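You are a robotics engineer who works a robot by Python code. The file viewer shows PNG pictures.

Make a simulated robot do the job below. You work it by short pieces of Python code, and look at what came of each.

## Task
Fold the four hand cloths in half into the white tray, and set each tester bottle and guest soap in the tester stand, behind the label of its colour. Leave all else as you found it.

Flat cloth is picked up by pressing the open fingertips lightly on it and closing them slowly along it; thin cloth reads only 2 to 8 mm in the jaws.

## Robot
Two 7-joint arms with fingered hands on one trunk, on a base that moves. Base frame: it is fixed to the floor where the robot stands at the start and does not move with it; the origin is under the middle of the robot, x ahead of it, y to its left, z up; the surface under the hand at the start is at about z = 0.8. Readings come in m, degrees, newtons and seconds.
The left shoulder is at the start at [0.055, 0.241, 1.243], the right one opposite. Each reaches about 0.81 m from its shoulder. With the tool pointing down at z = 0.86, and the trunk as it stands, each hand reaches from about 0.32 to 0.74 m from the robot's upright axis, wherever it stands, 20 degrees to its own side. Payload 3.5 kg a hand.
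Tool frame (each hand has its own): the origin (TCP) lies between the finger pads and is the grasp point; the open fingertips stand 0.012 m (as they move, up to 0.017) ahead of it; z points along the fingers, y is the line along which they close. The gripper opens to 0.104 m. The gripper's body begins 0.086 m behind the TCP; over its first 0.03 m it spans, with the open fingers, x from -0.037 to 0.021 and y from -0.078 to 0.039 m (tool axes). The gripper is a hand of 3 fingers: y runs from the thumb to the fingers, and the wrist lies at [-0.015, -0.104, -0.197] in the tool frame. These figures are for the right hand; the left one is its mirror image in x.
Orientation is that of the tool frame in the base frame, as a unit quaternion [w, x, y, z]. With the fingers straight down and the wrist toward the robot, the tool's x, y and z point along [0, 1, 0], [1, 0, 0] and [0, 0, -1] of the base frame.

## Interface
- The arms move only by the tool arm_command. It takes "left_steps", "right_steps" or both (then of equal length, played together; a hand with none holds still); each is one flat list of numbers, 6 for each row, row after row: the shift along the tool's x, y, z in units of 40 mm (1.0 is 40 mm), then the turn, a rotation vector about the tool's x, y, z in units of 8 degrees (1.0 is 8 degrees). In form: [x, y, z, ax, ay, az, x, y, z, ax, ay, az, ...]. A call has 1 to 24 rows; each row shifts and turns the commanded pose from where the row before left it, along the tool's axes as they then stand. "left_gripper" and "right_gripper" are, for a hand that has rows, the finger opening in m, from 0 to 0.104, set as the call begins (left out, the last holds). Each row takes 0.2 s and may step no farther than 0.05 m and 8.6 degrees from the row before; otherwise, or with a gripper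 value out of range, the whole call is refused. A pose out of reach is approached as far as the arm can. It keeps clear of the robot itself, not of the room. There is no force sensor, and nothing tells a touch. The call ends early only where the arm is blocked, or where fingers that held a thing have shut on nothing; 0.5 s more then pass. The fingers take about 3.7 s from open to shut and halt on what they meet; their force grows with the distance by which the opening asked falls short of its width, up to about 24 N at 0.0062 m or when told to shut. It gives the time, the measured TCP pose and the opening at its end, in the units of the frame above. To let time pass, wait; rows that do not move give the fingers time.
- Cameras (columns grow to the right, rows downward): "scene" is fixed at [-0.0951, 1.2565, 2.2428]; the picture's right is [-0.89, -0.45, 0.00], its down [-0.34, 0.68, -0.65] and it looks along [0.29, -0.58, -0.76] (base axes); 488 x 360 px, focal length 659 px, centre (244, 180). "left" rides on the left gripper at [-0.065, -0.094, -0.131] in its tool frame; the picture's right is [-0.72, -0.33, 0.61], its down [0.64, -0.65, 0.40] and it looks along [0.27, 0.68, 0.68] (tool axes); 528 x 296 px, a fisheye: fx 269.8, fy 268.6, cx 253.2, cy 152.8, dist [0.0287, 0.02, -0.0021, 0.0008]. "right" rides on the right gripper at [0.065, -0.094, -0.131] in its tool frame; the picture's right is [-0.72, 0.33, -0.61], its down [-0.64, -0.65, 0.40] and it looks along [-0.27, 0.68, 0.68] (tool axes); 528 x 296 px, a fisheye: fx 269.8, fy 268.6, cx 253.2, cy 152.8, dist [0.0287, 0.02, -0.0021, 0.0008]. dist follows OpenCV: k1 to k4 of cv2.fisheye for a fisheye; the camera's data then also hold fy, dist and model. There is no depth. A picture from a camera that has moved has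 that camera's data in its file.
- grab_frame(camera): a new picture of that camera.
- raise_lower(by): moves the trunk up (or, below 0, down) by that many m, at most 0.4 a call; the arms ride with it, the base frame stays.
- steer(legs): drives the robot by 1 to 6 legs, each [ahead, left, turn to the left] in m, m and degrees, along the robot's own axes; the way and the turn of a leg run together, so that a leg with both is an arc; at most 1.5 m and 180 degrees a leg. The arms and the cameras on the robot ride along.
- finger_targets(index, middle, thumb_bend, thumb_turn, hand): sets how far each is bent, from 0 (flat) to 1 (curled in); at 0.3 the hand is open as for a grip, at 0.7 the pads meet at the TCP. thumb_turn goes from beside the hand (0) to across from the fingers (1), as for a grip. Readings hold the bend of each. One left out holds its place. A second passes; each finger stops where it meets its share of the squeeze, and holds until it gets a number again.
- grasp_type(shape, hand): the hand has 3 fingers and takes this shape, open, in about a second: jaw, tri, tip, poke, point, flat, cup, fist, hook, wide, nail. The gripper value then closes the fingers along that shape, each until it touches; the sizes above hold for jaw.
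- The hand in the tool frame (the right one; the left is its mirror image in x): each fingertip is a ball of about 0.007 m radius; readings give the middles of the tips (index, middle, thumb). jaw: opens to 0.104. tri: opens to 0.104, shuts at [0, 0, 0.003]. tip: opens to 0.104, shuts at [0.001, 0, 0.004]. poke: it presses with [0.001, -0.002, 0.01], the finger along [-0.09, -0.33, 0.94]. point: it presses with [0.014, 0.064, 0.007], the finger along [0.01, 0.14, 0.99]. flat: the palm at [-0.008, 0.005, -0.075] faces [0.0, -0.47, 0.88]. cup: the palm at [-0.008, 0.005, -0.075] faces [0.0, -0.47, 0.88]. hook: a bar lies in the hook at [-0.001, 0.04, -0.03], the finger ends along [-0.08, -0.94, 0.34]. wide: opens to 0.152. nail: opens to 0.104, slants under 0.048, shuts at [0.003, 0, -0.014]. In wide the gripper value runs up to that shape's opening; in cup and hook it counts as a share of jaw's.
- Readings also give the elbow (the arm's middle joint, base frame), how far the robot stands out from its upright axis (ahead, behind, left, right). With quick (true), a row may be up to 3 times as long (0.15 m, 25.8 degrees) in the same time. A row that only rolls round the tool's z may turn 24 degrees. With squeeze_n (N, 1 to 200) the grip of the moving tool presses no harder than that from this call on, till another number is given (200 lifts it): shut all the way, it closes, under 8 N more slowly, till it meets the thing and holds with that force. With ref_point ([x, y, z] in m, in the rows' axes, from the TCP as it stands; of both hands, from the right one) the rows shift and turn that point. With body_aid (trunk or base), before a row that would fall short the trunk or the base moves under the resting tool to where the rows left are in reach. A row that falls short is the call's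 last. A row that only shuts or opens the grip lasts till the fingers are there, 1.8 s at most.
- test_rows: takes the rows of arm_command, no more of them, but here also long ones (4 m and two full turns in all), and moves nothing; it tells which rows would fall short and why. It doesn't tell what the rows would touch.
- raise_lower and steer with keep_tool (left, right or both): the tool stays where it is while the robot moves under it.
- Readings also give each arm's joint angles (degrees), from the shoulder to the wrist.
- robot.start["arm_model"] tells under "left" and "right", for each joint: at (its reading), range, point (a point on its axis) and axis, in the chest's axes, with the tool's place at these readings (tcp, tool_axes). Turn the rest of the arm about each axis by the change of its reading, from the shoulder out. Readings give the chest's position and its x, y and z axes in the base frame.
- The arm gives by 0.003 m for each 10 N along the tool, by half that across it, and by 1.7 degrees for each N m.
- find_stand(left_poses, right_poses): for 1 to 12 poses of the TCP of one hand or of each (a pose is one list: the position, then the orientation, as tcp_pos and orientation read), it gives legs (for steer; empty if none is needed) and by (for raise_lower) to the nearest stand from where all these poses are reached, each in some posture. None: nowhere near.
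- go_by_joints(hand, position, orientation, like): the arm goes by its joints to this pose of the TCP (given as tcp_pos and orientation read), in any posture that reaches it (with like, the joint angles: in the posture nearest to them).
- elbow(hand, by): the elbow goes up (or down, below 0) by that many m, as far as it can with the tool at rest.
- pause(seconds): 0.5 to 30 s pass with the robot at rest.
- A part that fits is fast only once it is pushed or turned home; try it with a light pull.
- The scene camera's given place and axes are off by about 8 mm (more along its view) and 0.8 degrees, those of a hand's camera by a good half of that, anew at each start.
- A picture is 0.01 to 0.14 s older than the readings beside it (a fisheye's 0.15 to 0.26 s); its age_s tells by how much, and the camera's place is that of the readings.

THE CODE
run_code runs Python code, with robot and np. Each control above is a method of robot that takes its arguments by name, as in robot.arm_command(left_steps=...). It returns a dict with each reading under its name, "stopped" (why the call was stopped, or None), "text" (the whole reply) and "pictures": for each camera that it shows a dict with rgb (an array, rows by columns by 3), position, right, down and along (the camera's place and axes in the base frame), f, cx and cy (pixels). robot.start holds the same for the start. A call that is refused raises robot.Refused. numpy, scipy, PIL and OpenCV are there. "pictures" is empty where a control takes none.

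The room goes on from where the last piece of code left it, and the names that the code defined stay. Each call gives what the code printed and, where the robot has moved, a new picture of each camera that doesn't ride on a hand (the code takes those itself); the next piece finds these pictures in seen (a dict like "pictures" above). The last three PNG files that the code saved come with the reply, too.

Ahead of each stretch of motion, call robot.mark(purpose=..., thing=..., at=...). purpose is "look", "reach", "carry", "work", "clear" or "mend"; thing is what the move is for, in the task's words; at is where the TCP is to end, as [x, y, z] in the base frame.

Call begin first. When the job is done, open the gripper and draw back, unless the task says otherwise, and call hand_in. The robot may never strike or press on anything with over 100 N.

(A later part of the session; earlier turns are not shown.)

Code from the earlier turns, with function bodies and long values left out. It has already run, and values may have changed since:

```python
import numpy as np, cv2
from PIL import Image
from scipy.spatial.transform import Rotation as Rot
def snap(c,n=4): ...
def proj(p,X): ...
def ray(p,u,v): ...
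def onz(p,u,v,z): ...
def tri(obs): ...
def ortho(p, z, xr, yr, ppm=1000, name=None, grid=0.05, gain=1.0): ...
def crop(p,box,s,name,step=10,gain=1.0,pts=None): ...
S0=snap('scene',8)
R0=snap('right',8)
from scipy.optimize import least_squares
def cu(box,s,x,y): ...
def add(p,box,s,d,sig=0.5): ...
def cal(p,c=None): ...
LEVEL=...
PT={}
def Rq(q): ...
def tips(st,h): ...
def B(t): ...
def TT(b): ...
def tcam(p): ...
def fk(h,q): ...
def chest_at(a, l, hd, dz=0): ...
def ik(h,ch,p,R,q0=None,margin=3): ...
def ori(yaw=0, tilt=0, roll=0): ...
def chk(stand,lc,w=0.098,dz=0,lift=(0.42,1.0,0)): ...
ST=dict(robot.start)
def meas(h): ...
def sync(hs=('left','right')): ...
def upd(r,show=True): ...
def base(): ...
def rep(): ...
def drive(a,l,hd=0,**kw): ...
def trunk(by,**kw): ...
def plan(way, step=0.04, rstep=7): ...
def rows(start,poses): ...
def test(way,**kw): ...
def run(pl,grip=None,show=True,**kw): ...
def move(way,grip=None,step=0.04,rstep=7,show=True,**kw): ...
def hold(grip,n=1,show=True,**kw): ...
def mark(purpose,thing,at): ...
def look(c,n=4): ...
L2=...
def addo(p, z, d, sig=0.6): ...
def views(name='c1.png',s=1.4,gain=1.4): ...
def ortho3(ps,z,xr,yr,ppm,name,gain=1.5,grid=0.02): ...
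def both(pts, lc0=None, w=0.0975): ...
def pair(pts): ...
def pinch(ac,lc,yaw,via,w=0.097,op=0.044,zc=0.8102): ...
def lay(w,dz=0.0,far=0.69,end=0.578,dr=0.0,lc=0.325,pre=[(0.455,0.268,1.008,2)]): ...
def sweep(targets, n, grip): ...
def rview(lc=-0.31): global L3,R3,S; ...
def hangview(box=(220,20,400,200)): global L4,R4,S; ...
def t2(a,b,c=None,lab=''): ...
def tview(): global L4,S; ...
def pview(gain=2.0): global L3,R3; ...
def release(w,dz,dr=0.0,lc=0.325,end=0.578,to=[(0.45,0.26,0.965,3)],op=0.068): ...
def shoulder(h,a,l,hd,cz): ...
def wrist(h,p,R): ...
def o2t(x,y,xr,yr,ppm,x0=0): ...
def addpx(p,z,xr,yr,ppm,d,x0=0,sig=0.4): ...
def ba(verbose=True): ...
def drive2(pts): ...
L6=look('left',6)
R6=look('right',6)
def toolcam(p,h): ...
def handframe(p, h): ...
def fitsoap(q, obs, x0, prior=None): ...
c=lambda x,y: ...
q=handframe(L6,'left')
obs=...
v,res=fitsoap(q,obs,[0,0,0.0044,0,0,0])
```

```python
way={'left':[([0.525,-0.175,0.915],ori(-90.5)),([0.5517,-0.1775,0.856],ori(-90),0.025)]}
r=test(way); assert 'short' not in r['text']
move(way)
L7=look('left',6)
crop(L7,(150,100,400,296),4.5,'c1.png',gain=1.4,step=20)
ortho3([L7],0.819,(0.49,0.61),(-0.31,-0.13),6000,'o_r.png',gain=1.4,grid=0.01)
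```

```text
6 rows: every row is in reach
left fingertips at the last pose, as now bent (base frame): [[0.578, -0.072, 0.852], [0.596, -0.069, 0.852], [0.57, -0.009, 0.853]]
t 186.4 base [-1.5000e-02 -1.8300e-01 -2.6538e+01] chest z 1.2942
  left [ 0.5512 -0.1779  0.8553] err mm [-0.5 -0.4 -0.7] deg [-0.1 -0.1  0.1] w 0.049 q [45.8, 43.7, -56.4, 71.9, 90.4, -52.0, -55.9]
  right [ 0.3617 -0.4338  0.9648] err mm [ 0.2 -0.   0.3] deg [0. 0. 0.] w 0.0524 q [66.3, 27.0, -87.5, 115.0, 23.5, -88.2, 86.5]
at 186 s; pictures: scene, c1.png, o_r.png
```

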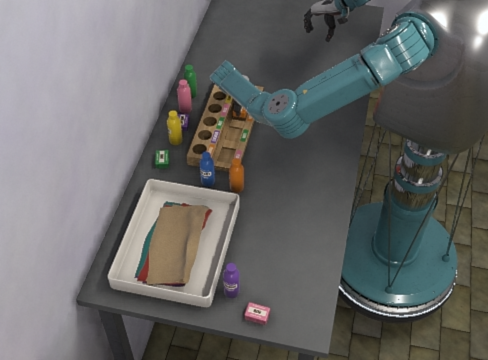

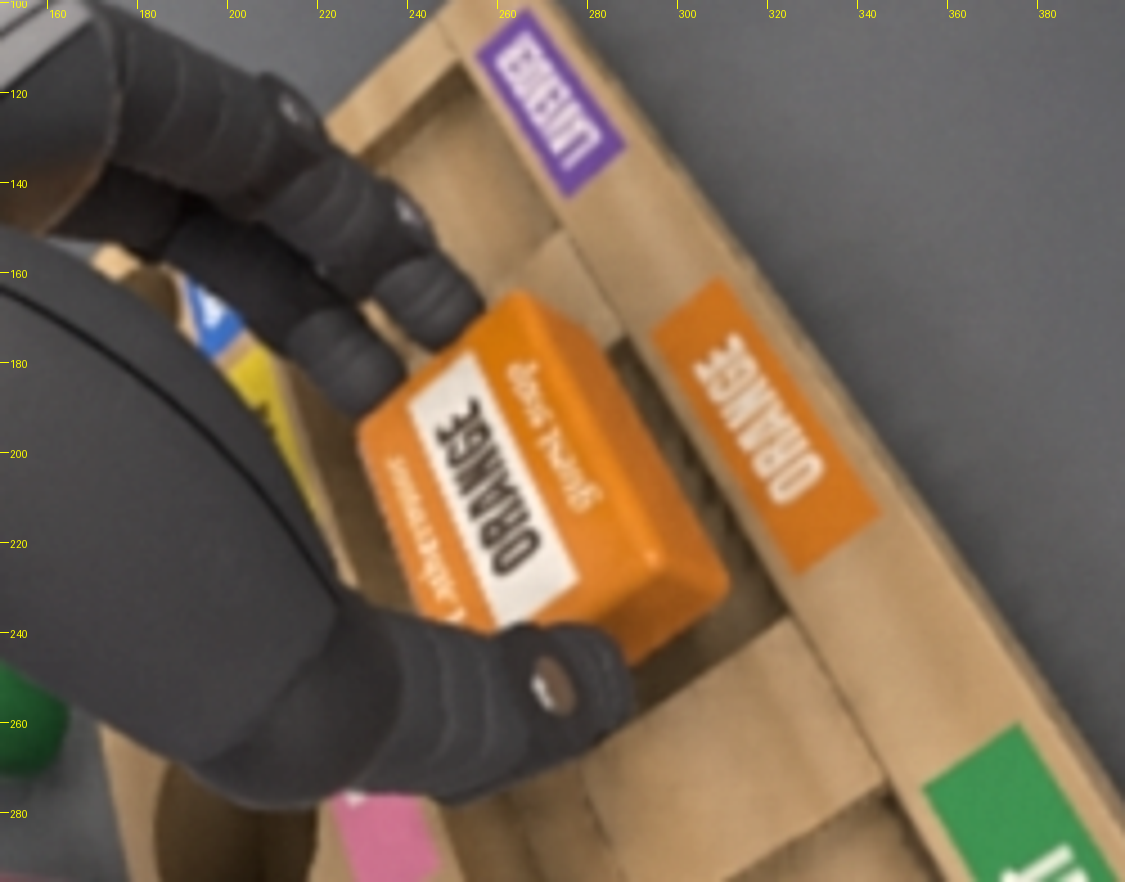

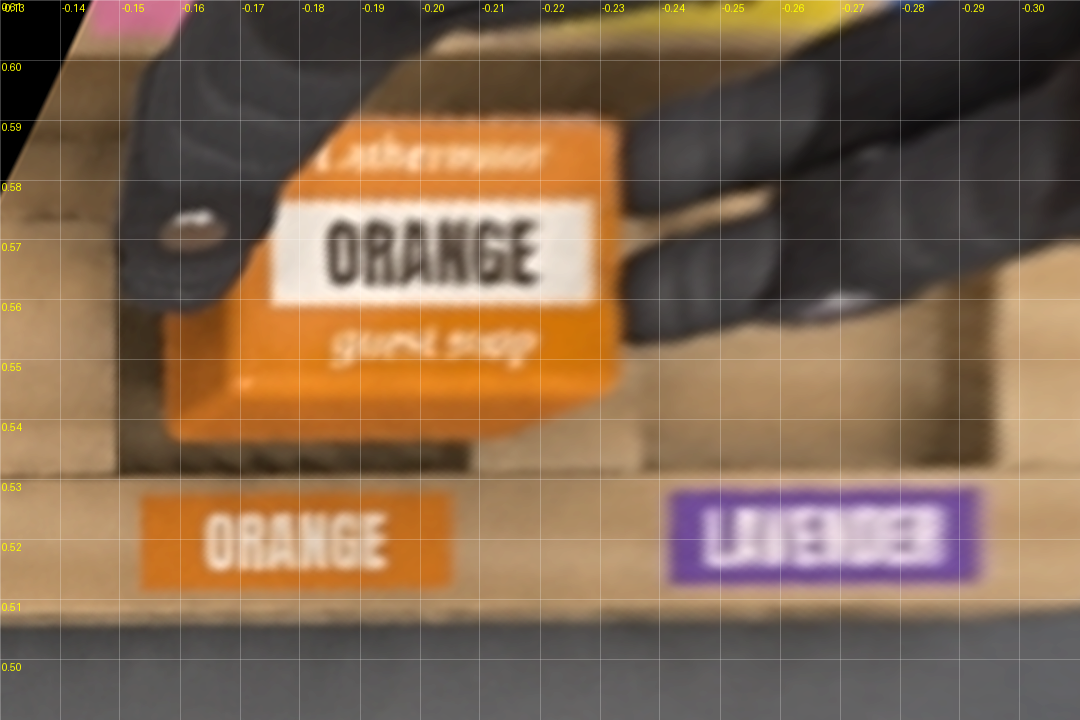

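```python
move({'left':[([0.5522,-0.1770,0.8385],ori(-89.7),0.006)]})
L7=look('left',4); crop(L7,(150,100,400,296),3.5,'c1.png',gain=1.4,step=0)
if abs(meas('left')[0][2]-0.8385)<0.002:
    mark('clear','orange guest soap',[0.56,-0.17,0.90])
    hold({'left':0.062},n=1)
    L7=look('left',4); crop(L7,(150,100,400,296),3.5,'c2.png',gain=1.4,step=0)
ortho3([R0],0.8222,(0.68,0.78),(-0.20,0.10),4600,'o_r.png',gain=1.6,grid=0.01)
```

```text
t 187.5 base [-1.5000e-02 -1.8300e-01 -2.6538e+01] chest z 1.2942
  left [ 0.5519 -0.1769  0.8383] err mm [-0.3  0.1 -0.2] deg [-0.1 -0.1 -0. ] w 0.049 q [44.7, 42.0, -56.1, 68.4, 90.9, -51.0, -58.9]
  right [ 0.3617 -0.4339  0.9648] err mm [ 0.2 -0.1  0.3] deg [0. 0. 0.] w 0.0524 q [66.3, 27.0, -87.5, 115.0, 23.5, -88.2, 86.5]
t 189.1 base [-1.5000e-02 -1.8300e-01 -2.6538e+01] chest z 1.2942
  left [ 0.5522 -0.1769  0.8387] err mm [0.  0.1 0.2] deg [-0.1 -0.1 -0. ] w 0.0616 q [44.8, 42.0, -56.1, 68.5, 90.9, -51.1, -58.8]
  right [ 0.3617 -0.4339  0.9647] err mm [ 0.2 -0.1  0.2] deg [0. 0. 0.] w 0.0524 q [66.3, 27.0, -87.5, 115.0, 23.5, -88.2, 86.5]
at 189 s; pictures: scene, c1.png, c2.png, o_r.png
```

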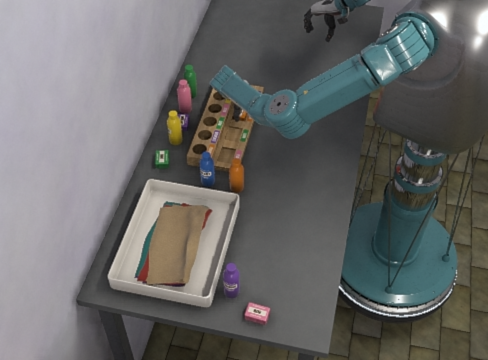

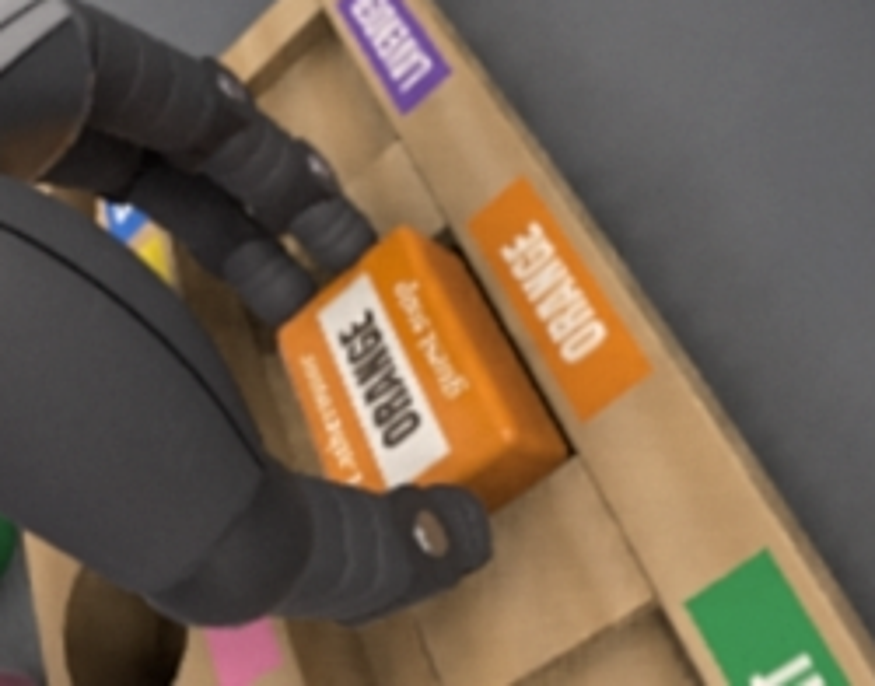

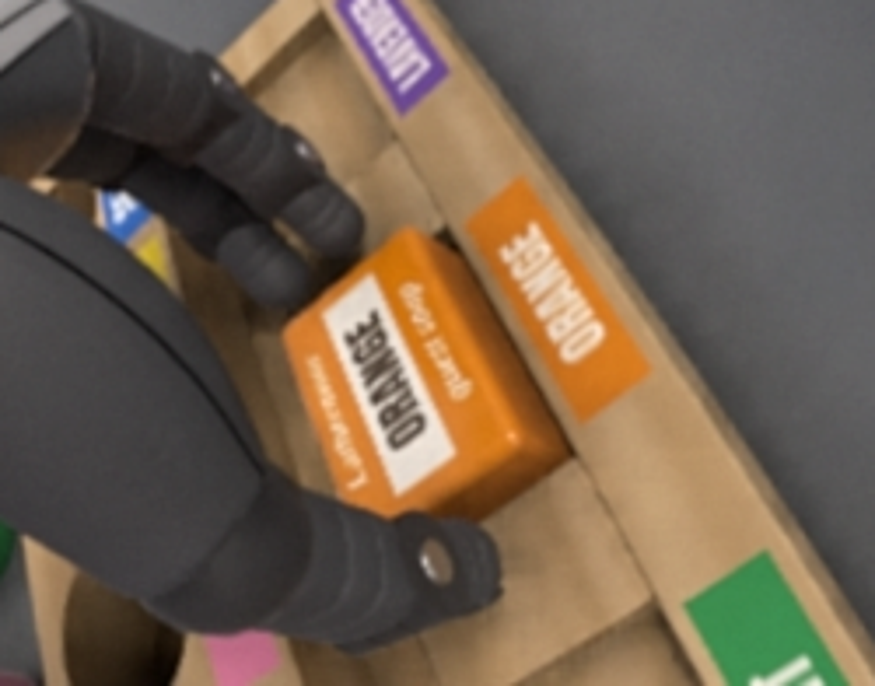

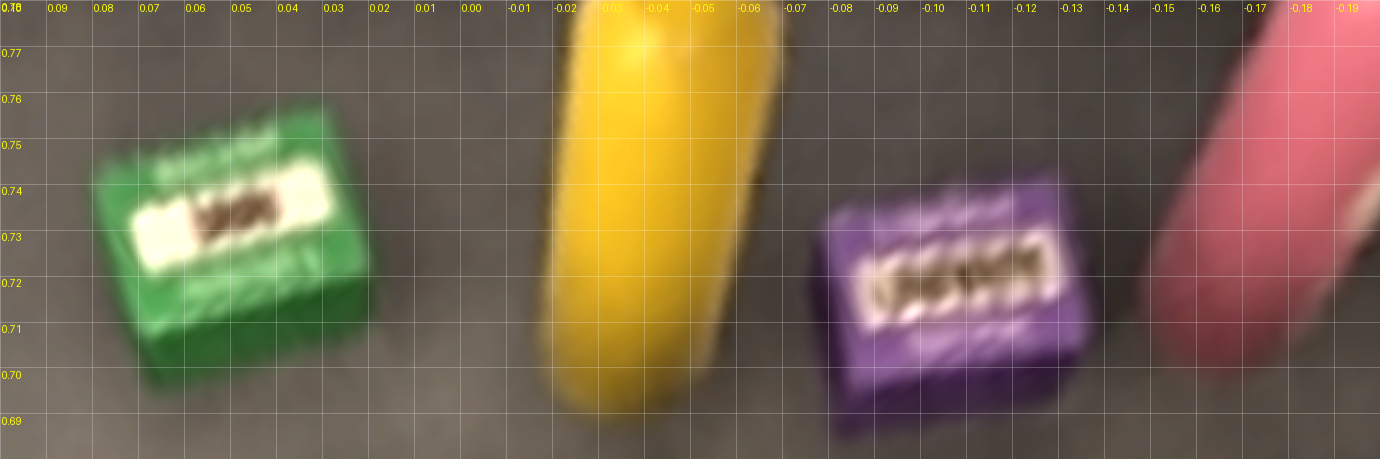

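```python
q=toolcam(L7,'left')
def onx(q,u,v,x): d=ray(q,u,v); return q['position']+d*(x-q['position'][0])/d[0]
for nm,(u,v) in dict(PIP49=(214.6,124),DIP49=(239.5,146.2),PIP62=(211.5,121.8),DIP62=(236,143),MCP=(172,110)).items(): print(nm,onx(q,u,v,-0.0145).round(4))
for nm,(u,v) in dict(TIP49=(271.5,251.3),TIP62=(274,260.5)).items(): print(nm,onx(q,u,v,-0.011).round(4))
print(onz(tcam(S0),153.5,322,0).round(3),onz(tcam(S0),141,358,0).round(3))
way={'left':[([0.555,-0.175,0.875],ori(-88),0.02),([0.60,-0.14,0.965],ori(-45,2)),([0.695,-0.112,0.955],ori(6,4)),([0.7185,-0.109,0.88],ori(10.5,4)),([0.7195,-0.109,0.8165],ori(10.5,4))]}
r=test(way)
```

```text
PIP49 [-0.0145  0.0471 -0.033 ]
DIP49 [-0.0145  0.0378 -0.0123]
PIP62 [-0.0145  0.0474 -0.0357]
DIP62 [-0.0145  0.0393 -0.0152]
MCP [-0.0145  0.0299 -0.0704]
TIP49 [-0.011  -0.0426 -0.0224]
TIP62 [-0.011  -0.0478 -0.0237]
[0.811 0.165 0.   ] [0.809 0.313 0.   ]
21 rows: every row is in reach
left fingertips at the last pose, as now bent (base frame): [[0.761, 0.077, 0.815], [0.754, 0.092, 0.815], [0.689, 0.05, 0.81]]
at 189 s; pictures: scene
```

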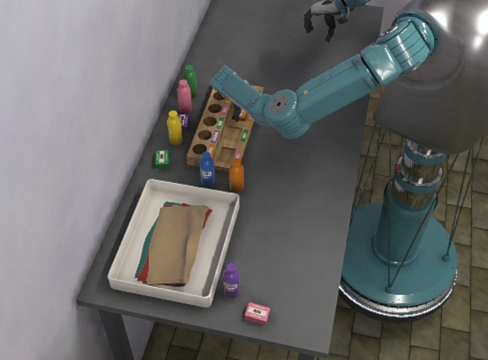

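```python
mark('reach','lavender guest soap',[0.7195,-0.109,0.8165])
way={'left':[([0.555,-0.175,0.875],ori(-88),0.02),([0.60,-0.14,0.955],ori(-45,2)),([0.685,-0.111,0.945],ori(6,4)),([0.7185,-0.109,0.875],ori(10.5,4),0.03)]}
move(way)
L8=look('left',6); S=look('scene')
crop(L8,(130,60,430,296),4,'c1.png',gain=1.5,step=20)
ortho3([L8],0.8222,(0.66,0.78),(-0.18,-0.04),6000,'o_r.png',gain=1.6,grid=0.01)
```

```text
t 193.6 base [-1.5000e-02 -1.8300e-01 -2.6538e+01] chest z 1.2943
  left [ 0.7173 -0.109   0.8741] err mm [-1.2 -0.  -0.9] deg [-0.   0.2 -0.2] w 0.0616 q [50.6, 32.4, -50.1, 57.7, 16.6, -59.1, 65.2]
  right [ 0.3617 -0.4339  0.9648] err mm [ 0.2 -0.1  0.3] deg [0. 0. 0.] w 0.0524 q [66.3, 27.0, -87.5, 115.0, 23.5, -88.2, 86.5]
at 194 s; pictures: scene, c1.png, o_r.png
```

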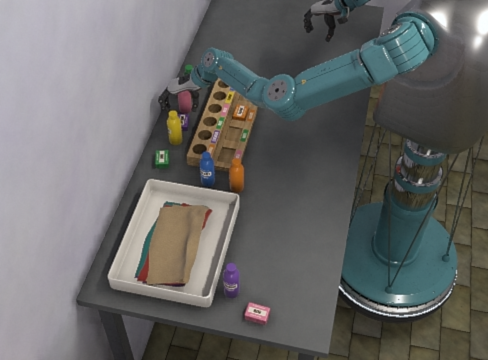

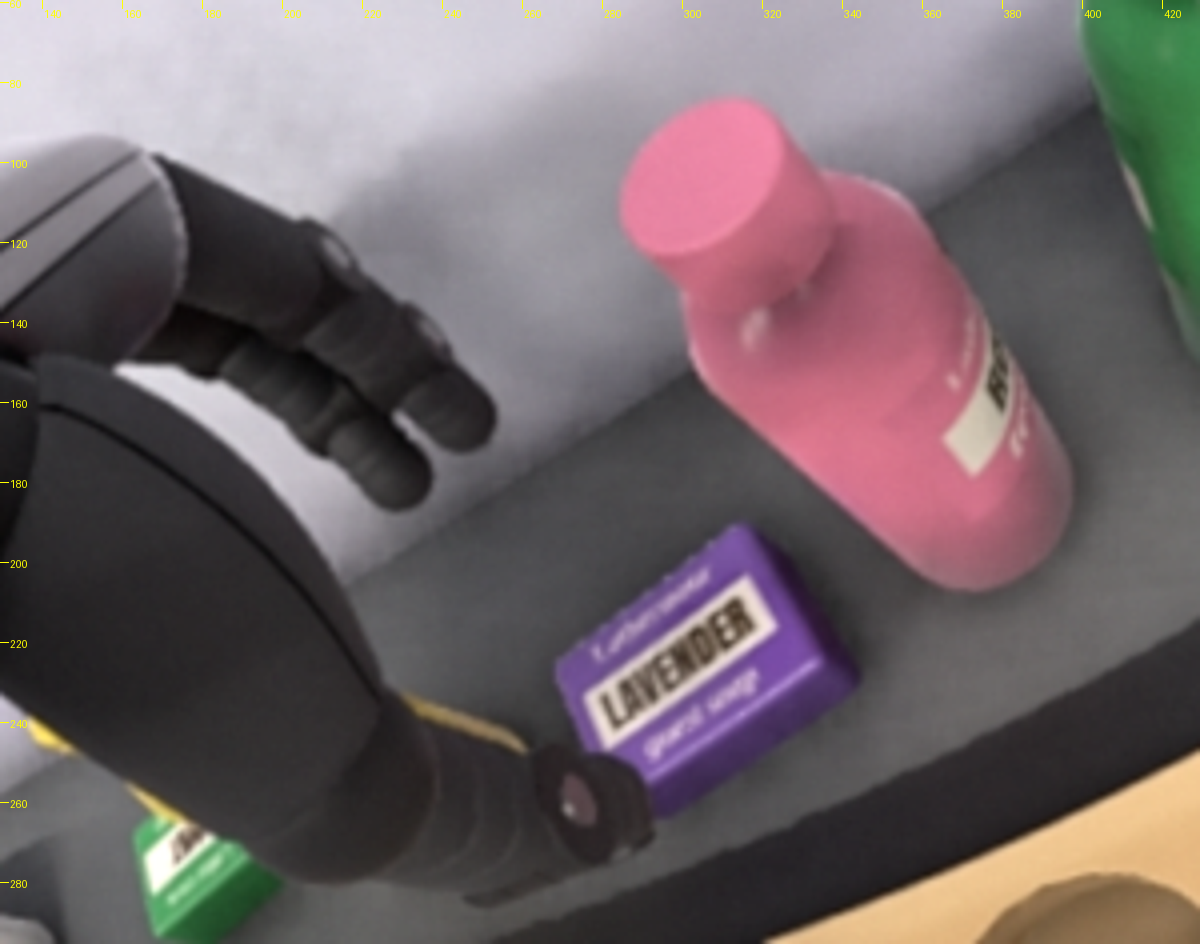

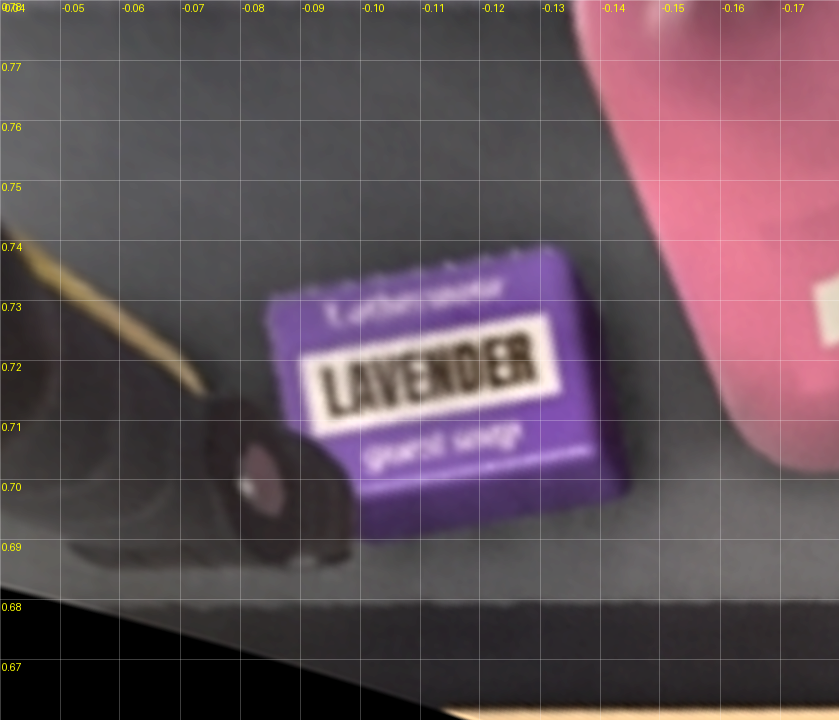

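```python
c=lambda x,y: cu((130,60),4,x,y)
print(tri([(tcam(L8),*proj(tcam(L8),[0.7177,-0.1117,0.8222])),(tcam(R0),*cu((0,50),4.6,857,447))]))
print(tri([(tcam(L8),*c(703,176)),(tcam(R0),*cu((0,50),4.6,1087,416)),(tcam(S0),*cu((135,50),7,337,225))]),TT(PT['capP']))
ortho3([L8],0.9145,(0.69,0.77),(-0.21,-0.13),6000,'o_r.png',gain=1.2,grid=0.01)
ortho3([L8],0.839,(0.60,0.70),(-0.21,-0.09),6000,'o_l.png',gain=1.2,grid=0.01)
```

```text
(array([ 0.72147404, -0.10925613,  0.81909491]), array([0.00203152, 0.00203152]))
(array([ 0.72953723, -0.17519059,  0.91187966]), array([0.00240184, 0.00154735, 0.00125547])) [ 0.72934757 -0.17403939  0.91424906]
at 194 s; pictures: o_r.png, o_l.png
```

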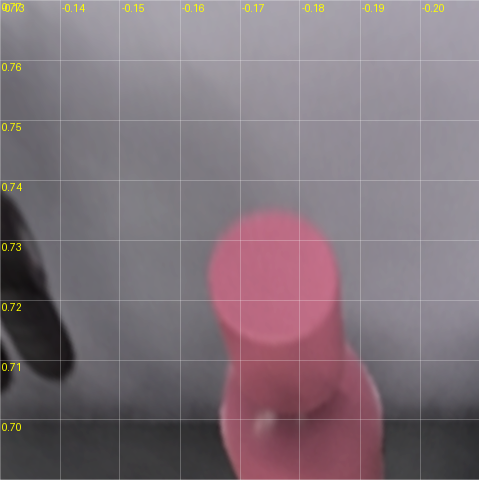

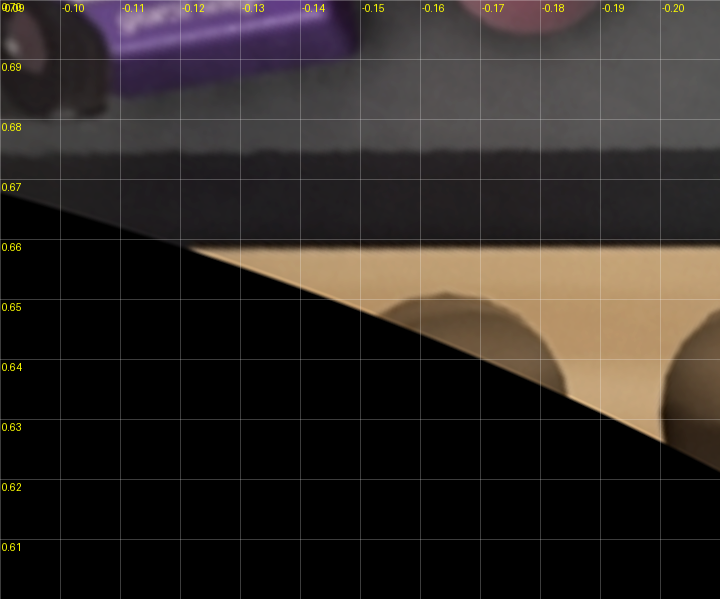

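```python
add(L8,(130,60),4,dict(capP=(703,176)),0.5)
addo(L8,0.8222,dict(soapV=(0.7177,-0.1117)),0.4); add(R0,(0,50),4.6,dict(soapV=(857,447)))
addpx(L8,0.8222,(0.66,0.78),(-0.18,-0.04),6000,dict(vTL=(299,357),vTR=(547,315),vBR=(561,394)))
addpx(R0,0.8222,(0.68,0.78),(-0.20,0.10),4600,dict(vTL=(855,264),vTR=(1051,229),vBR=(1063,293)),sig=0.7)
addo(L2,0.8,dict(purTR=(0.452,0.149)),0.8)
# stand labels: orange and lavender soap labels
addpx(L7,0.819,(0.49,0.61),(-0.31,-0.13),6000,dict(lsO=(297,541),lsV=(824,537),pOfl=(115,474),pOfr=(470,471),pVfr=(997,468)))
addpx(R6,0.819,(0.50,0.60),(-0.33,-0.17),6000,dict(lsV=(589,481),pOfr=(242,414),pVfr=(768,415)))
addpx(R0,0.819,(0.50,0.60),(-0.31,0.05),3900,dict(pOfl=(773,268),pOfr=(1003,268)),sig=0.6)
add(R6,(0,0),2.6,dict(h6=(247,52),lbY=(125,42)))
add(S0,(135,50),7,dict(lsV=(855,324)),0.4)
LEVEL[2]+=['lsV','pOfl','pOfr','pVfr']; LEVEL.append(['soapV','vTL','vTR','vBR'])
ABSZ={'tealTL':(0.8005,0.0015)}
ba(['soapO','soapV','soapG','soapP','capP','capG','capY','capB','capO','capV','h1','h6','tealTL','lsO','lsV','vTL','vTR','oTL','oTR'])
```

```text
capB [0.5839 0.0927 0.9128]
capG [ 0.731  -0.2461  0.9127]
capO [0.4992 0.0979 0.9128]
capP [ 0.7265 -0.1756  0.9125]
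capV [0.4326 0.4265 0.9127]
capY [ 0.7188 -0.04    0.9129]
h1 [0.6296 0.0097 0.8372]
h6 [ 0.6301 -0.2819  0.837 ]
lsO [ 0.5199 -0.1813  0.8169]
lsV [ 0.5201 -0.2694  0.8171]
oTL [0.2838 0.47   0.822 ]
oTR [0.2812 0.427  0.8218]
soapG [0.7319 0.0483 0.8217]
soapO [0.2755 0.4493 0.8219]
soapP [0.3561 0.4772 0.8219]
soapV [ 0.7198 -0.1108  0.8195]
tealTL [0.4627 0.0978 0.7984]
vTL [ 0.7226 -0.0887  0.8195]
vTR [ 0.7296 -0.1307  0.8195]
rms 0.545294264160494 [('left', 'Lm5', array([0.1, 2.6]))]
scene [-3.6  9.1  5.3] [-0.04 -0.02 -0.13]
left [ 2.6 -1.9  3.1] [-0.11  0.17  0.47]
right [5.7 0.7 4.5] [-0.15  0.41 -0.2 ]
at 194 s; pictures: none, as the robot has not moved
```

```python
import inspect, time
rep()
```

```text
t 193.6 base [-1.5000e-02 -1.8300e-01 -2.6538e+01] chest z 1.2943
  left [ 0.7173 -0.109   0.8741] err mm [-1.2 -0.  -0.9] deg [-0.   0.2 -0.2] w 0.0616 q [50.6, 32.4, -50.1, 57.7, 16.6, -59.1, 65.2]
  right [ 0.3617 -0.4339  0.9648] err mm [ 0.2 -0.1  0.3] deg [0. 0. 0.] w 0.0524 q [66.3, 27.0, -87.5, 115.0, 23.5, -88.2, 86.5]
at 194 s; pictures: none, as the robot has not moved
```

```python
L9=look('left',4); S9=look('scene',4)
Image.fromarray(L9['rgb']).resize((1056,592),Image.BICUBIC).save('a.png')
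Image.fromarray(S9['rgb']).resize((976,720),Image.BICUBIC).save('b.png')
ortho(tcam(L9),0.821,(0.64,0.80),(-0.21,-0.01),4000,'c.png',grid=0.02,gain=1.2)
print(tcam(L9)['position'])
```

```text
[ 0.63171793 -0.19346215  0.99552571]
at 194 s; pictures: a.png, b.png, c.png
```

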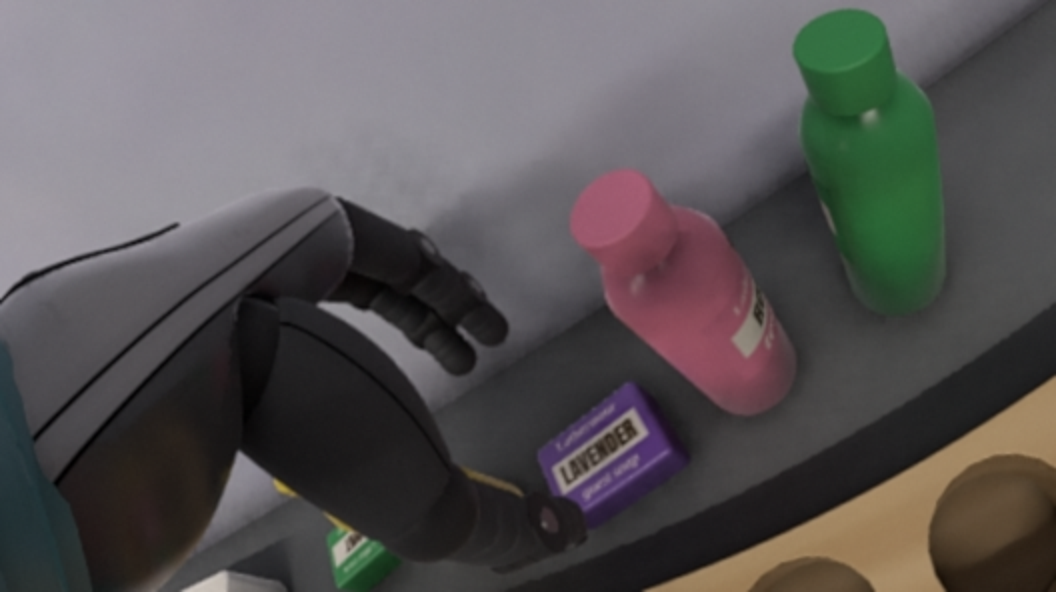

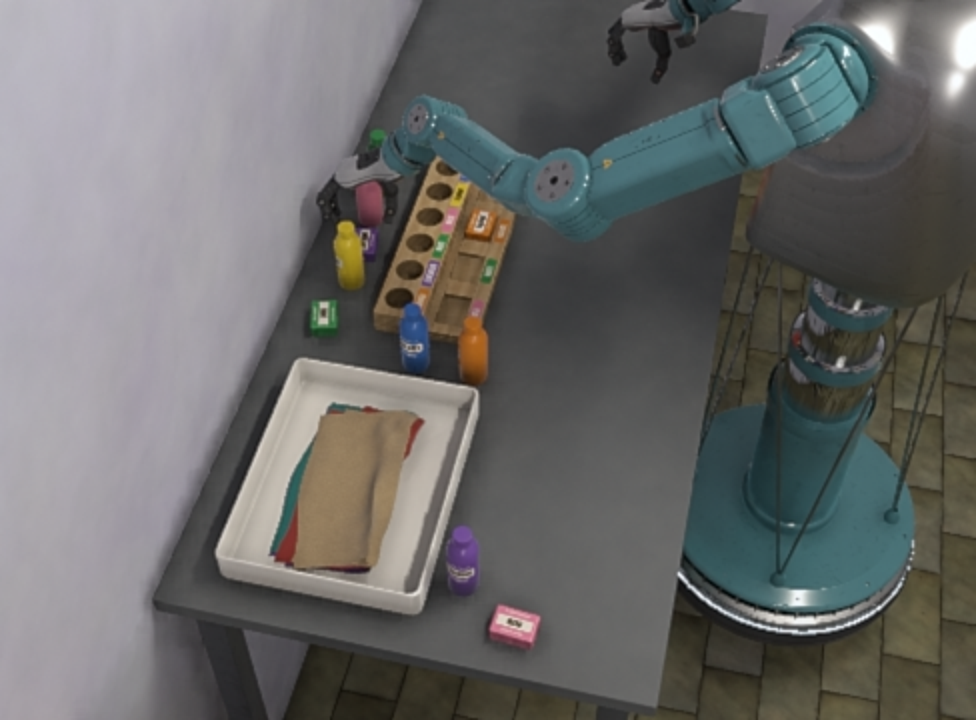

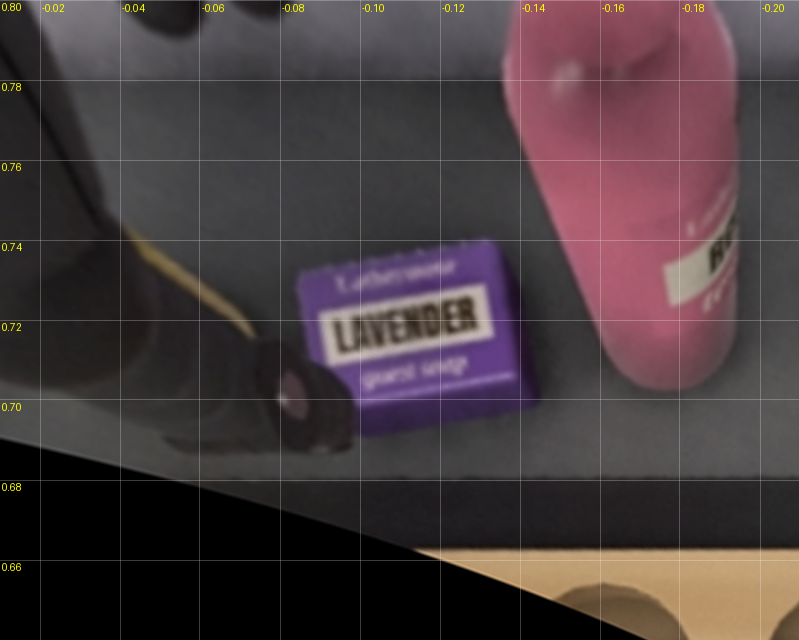

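```python
mark('reach','lavender guest soap',(0.719,-0.1115,0.814))
way={'left':[((0.719,-0.1115,0.835),ori(10.5,4),0.02),((0.719,-0.1115,0.8145),ori(10.5,4),0.012)]}
r=test(way)
if 'short' not in r['text']:
    move(way,{'left':0.052})
    L10=look('left',3)
    Image.fromarray(L10['rgb']).resize((1056,592),Image.BICUBIC).save('a.png')
    print(ST['left_fingertips'] if 'left_fingertips' in ST else [k for k in ST])
```

```text
5 rows: every row is in reach
left fingertips at the last pose, as now bent (base frame): [[0.761, 0.074, 0.813], [0.754, 0.089, 0.813], [0.689, 0.048, 0.808]]
t 194.9 base [-1.5000e-02 -1.8300e-01 -2.6538e+01] chest z 1.2943
  left [ 0.7177 -0.1115  0.8148] err mm [-1.3  0.   0.3] deg [-0.   0.2 -0.2] w 0.0526 q [50.6, 24.6, -50.8, 40.1, 12.7, -46.8, 66.1]
  right [ 0.3616 -0.434   0.9648] err mm [ 0.  -0.2  0.3] deg [0. 0. 0.] w 0.0524 q [66.3, 27.0, -87.5, 115.0, 23.5, -88.2, 86.5]
[[-0.0055, 0.0331, 0.0047], [0.011, 0.0332, 0.0044], [-0.0004, -0.0335, 0.0034]]
at 195 s; pictures: scene, a.png
```

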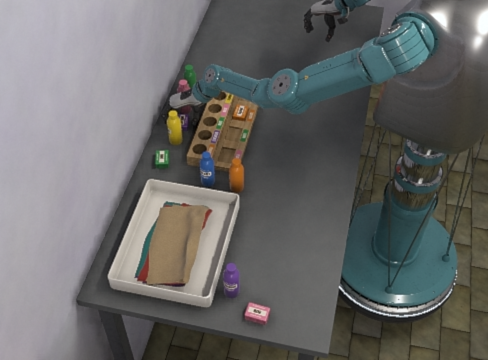

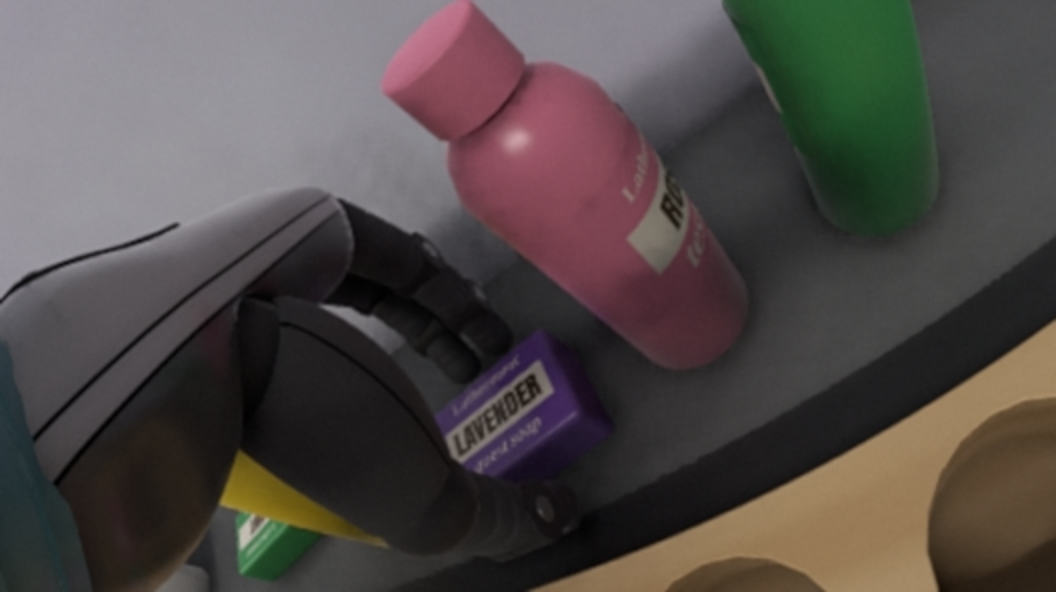

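```python
hold({'left':0.0},n=1,squeeze_n=10)
print(ST['left_fingertips'])
L11=look('left',3)
Image.fromarray(L11['rgb']).resize((1056,592),Image.BICUBIC).save('a.png')
q=handframe(L11,'left')
ortho(q,0.006,(-0.05,0.05),(-0.06,0.06),6000,'b.png',grid=0.01,gain=1.3)
```

```text
t 196.5 base [-1.5000e-02 -1.8300e-01 -2.6538e+01] chest z 1.2943
  left [ 0.7175 -0.1111  0.8145] err mm [-1.5  0.4  0. ] deg [-0.   0.2 -0.2] w 0.0327 q [50.5, 24.7, -50.8, 40.1, 12.7, -46.8, 66.2]
  right [ 0.3616 -0.4338  0.9648] err mm [ 0.1 -0.   0.3] deg [0. 0. 0.] w 0.0524 q [66.3, 27.0, -87.5, 115.0, 23.5, -88.2, 86.5]
[[-0.0061, 0.0218, 0.0041], [0.0108, 0.0215, 0.0045], [-0.0003, -0.0263, 0.003]]
at 196 s; pictures: scene, a.png, b.png
```

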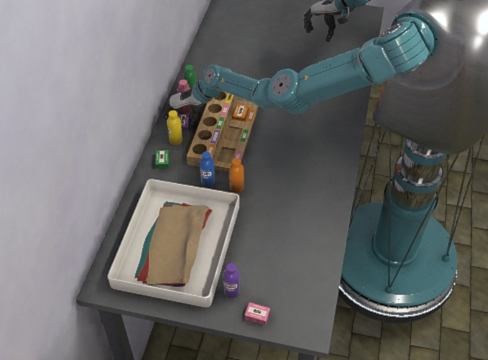

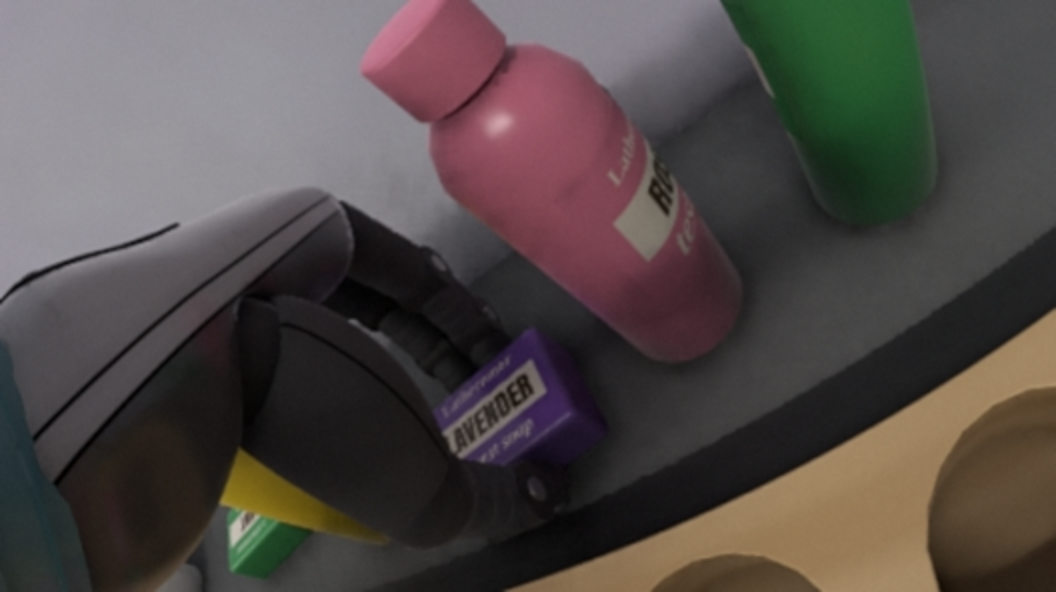

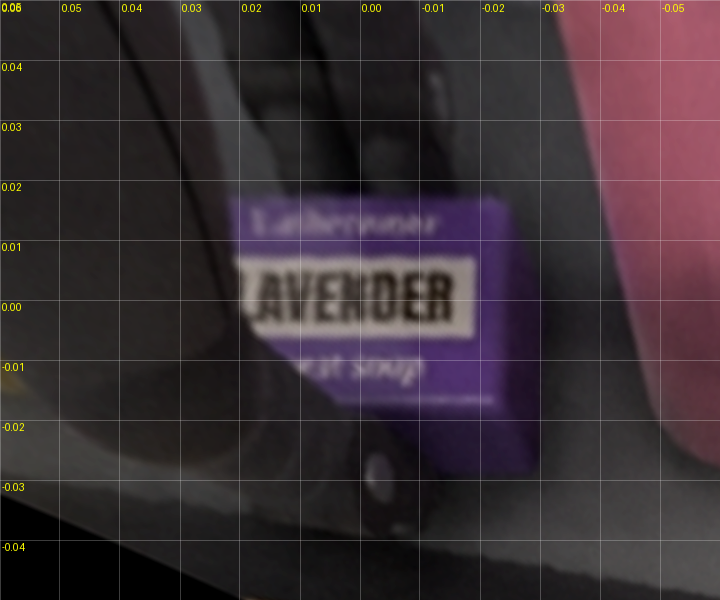

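```python
mark('carry','lavender guest soap',(0.5515,-0.268,0.828))
way={'left':[((0.717,-0.111,0.84),ori(10.5,4),0.013),((0.70,-0.111,0.872),ori(8,4),0.025),((0.635,-0.128,0.885),ori(4,3),0.035),((0.572,-0.215,0.88),ori(0,2),0.04),((0.5515,-0.268,0.858),ori(0.3,2),0.025)]}
r=test(way)
if 'short' not in r['text']:
    move(way)
    time.sleep(0.4)
    L12=look('left',4)
    Image.fromarray(L12['rgb']).resize((1056,592),Image.BICUBIC).save('a.png')
    print(ST['left_fingertips'])
    q=handframe(L12,'left')
    ortho(q,0.006,(-0.05,0.05),(-0.06,0.06),6000,'b.png',grid=0.01,gain=1.3)
    ortho(tcam(L12),0.818,(0.49,0.62),(-0.34,-0.20),5000,'c.png',grid=0.01,gain=1.2)
```

```text
12 rows: every row is in reach
left fingertips at the last pose, as now bent (base frame): [[0.622, -0.129, 0.855], [0.618, -0.112, 0.855], [0.574, -0.135, 0.854]]
t 199.3 base [-1.5000e-02 -1.8300e-01 -2.6538e+01] chest z 1.2946
  left [ 0.5508 -0.2686  0.8581] err mm [-0.7 -0.6  0.1] deg [-0.1 -0.1  0.1] w 0.0323 q [42.6, 22.1, -58.9, 82.8, 5.3, -79.4, 78.5]
  right [ 0.3617 -0.4338  0.9648] err mm [ 0.2 -0.   0.3] deg [0. 0. 0.] w 0.0524 q [66.3, 27.0, -87.6, 115.0, 23.5, -88.2, 86.5]
[[-0.0062, 0.0215, 0.0044], [0.0111, 0.0221, 0.003], [-0.0002, -0.0278, 0.0021]]
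at 199 s; pictures: scene, a.png, b.png, c.png
```

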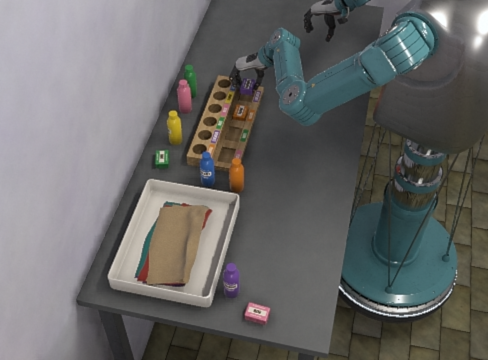

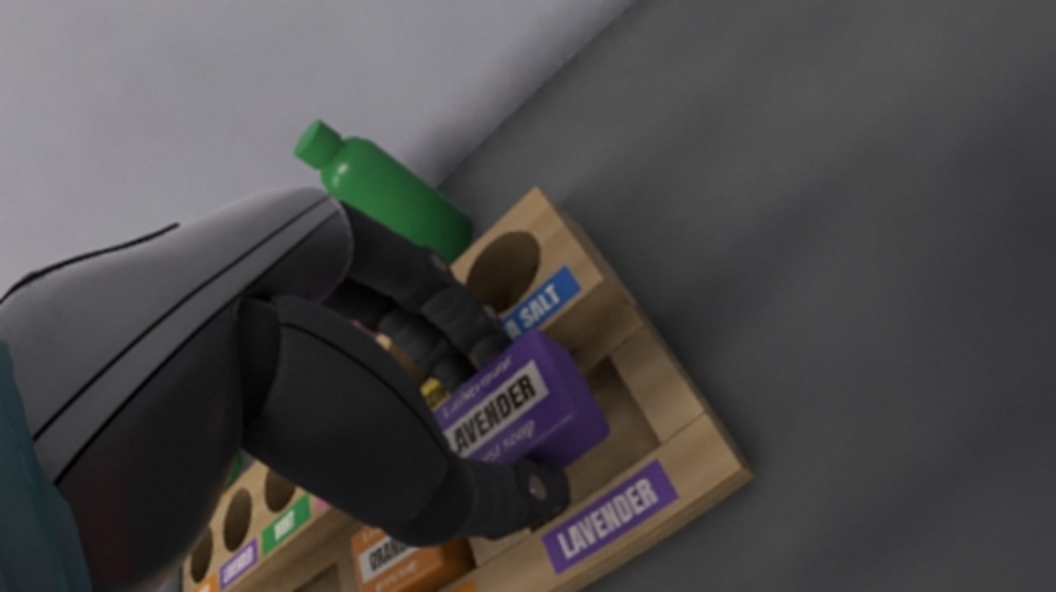

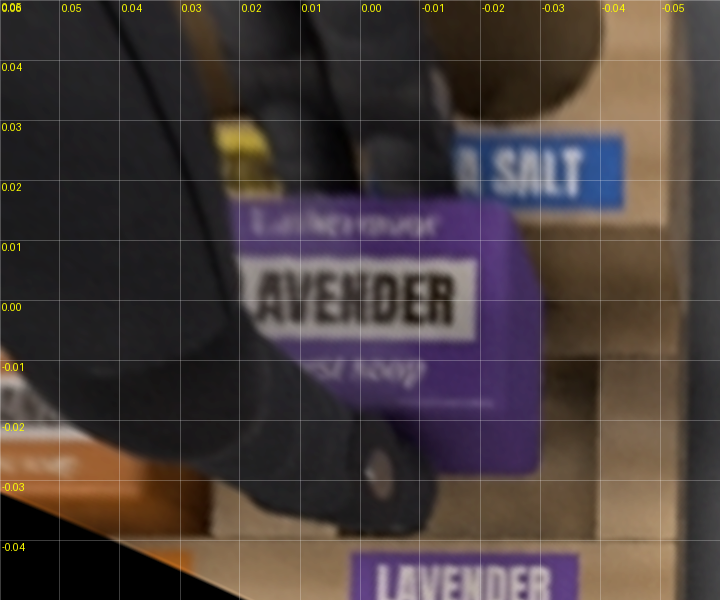

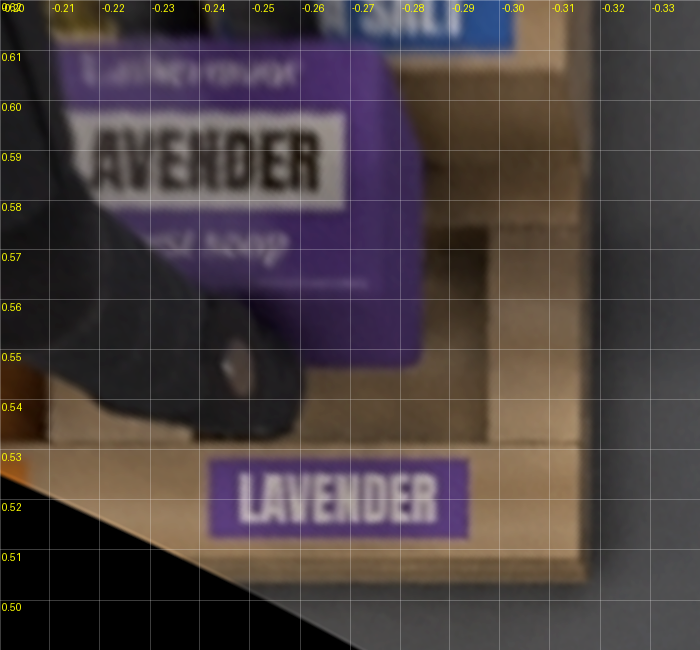

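```python
q=toolcam(L12,'left')
def onx(q,uv,x):
    d=ray(q,uv); d=np.array(d).ravel()[-3:]
    t=(x-q['position'][0])/d[0]; return q['position']+t*d
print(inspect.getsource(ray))
crop(L12,(160,90,310,270),5,'a.png',gain=2.2)
for n,uv in dict(pip=(218,131),dip=(245,157),tip=(245,176)).items():
    for x in (-0.012,-0.015): print(n,x,onx(q,uv,x).round(4))
```

```text
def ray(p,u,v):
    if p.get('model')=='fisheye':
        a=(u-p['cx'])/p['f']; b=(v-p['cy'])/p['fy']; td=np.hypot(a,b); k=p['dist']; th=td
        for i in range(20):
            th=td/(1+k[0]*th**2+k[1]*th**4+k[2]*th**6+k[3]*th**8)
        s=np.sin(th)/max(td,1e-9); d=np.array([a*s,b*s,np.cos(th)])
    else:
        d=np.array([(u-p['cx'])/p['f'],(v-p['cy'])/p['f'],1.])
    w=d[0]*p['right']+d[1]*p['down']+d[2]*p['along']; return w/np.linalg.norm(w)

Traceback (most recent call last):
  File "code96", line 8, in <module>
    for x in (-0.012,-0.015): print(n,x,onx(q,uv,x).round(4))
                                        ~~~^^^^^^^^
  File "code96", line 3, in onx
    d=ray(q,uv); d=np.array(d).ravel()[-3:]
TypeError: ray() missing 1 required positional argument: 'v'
at 199 s; pictures: a.png
```

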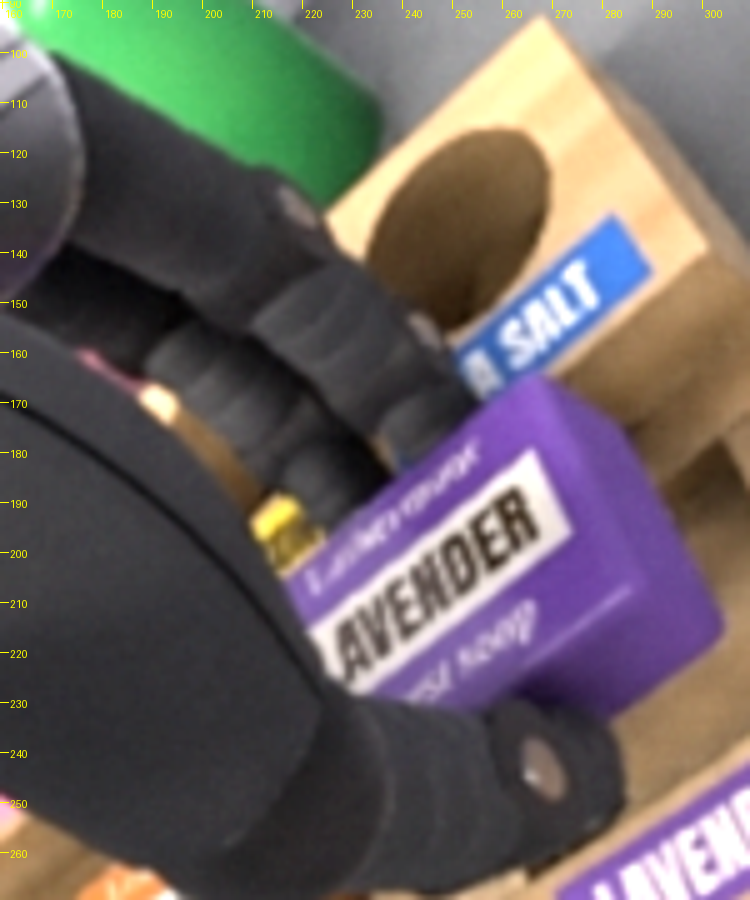

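```python
def onx(q,uv,x):
    d=ray(q,*uv); t=(x-q['position'][0])/d[0]; return q['position']+t*d
for n,uv in dict(pip=(219,131),dip=(244,156),thumbip=(268,243)).items():
    for x in (-0.010,-0.013,-0.016): print(n,x,onx(q,uv,x).round(4))
```

```text
pip -0.01 [-0.01    0.0558 -0.02  ]
pip -0.013 [-0.013   0.0481 -0.0256]
pip -0.016 [-0.016   0.0405 -0.0312]
dip -0.01 [-0.01    0.0411  0.0006]
dip -0.013 [-0.013   0.0343 -0.0061]
dip -0.016 [-0.016   0.0274 -0.0128]
thumbip -0.01 [-0.01   -0.0352 -0.0185]
thumbip -0.013 [-0.013  -0.0381 -0.0241]
thumbip -0.016 [-0.016  -0.041  -0.0298]
at 199 s; pictures: none, as the robot has not moved
```

```python
way={'left':[((0.5505,-0.2690,0.842),ori(0.3,8),0.01),((0.5505,-0.2690,0.832),ori(0.3,8),0.005)]}
move(way)
time.sleep(0.4)
L13=look('left',4)
Image.fromarray(L13['rgb']).resize((1056,592),Image.BICUBIC).save('a.png')
print(ST['left_fingertips'], ST.get('left_bends'), [k for k in ST if 'left' in k])
ortho(tcam(L13),0.818,(0.49,0.62),(-0.34,-0.20),5000,'c.png',grid=0.01,gain=1.2)
```

```text
t 200.5 base [-1.5000e-02 -1.8300e-01 -2.6538e+01] chest z 1.2947
  left [ 0.5496 -0.27    0.8366] err mm [-0.9 -1.   4.6] deg [ 0.  -0.4  0.1] w 0.0327 q [39.8, 20.6, -61.7, 80.3, -4.4, -76.0, 84.2]
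  right [ 0.3608 -0.4337  0.9652] err mm [-0.7  0.1  0.7] deg [0. 0. 0.] w 0.0524 q [66.3, 27.0, -87.6, 115.0, 23.5, -88.1, 86.5]
[[-0.0062, 0.0215, 0.0044], [0.0111, 0.0221, 0.003], [-0.0002, -0.0278, 0.0021]] None ['left_tcp_pos', 'left_orientation', 'left_gripper_width', 'left_shape', 'left_bend', 'left_fingertips', 'left_joint angles', 'left_elbow', 'trunk travel left (down, up)', "left joints allow a turn about the tool's z of", 'stopped in row 1 (left hand)']
at 200 s; pictures: scene, a.png, c.png
```

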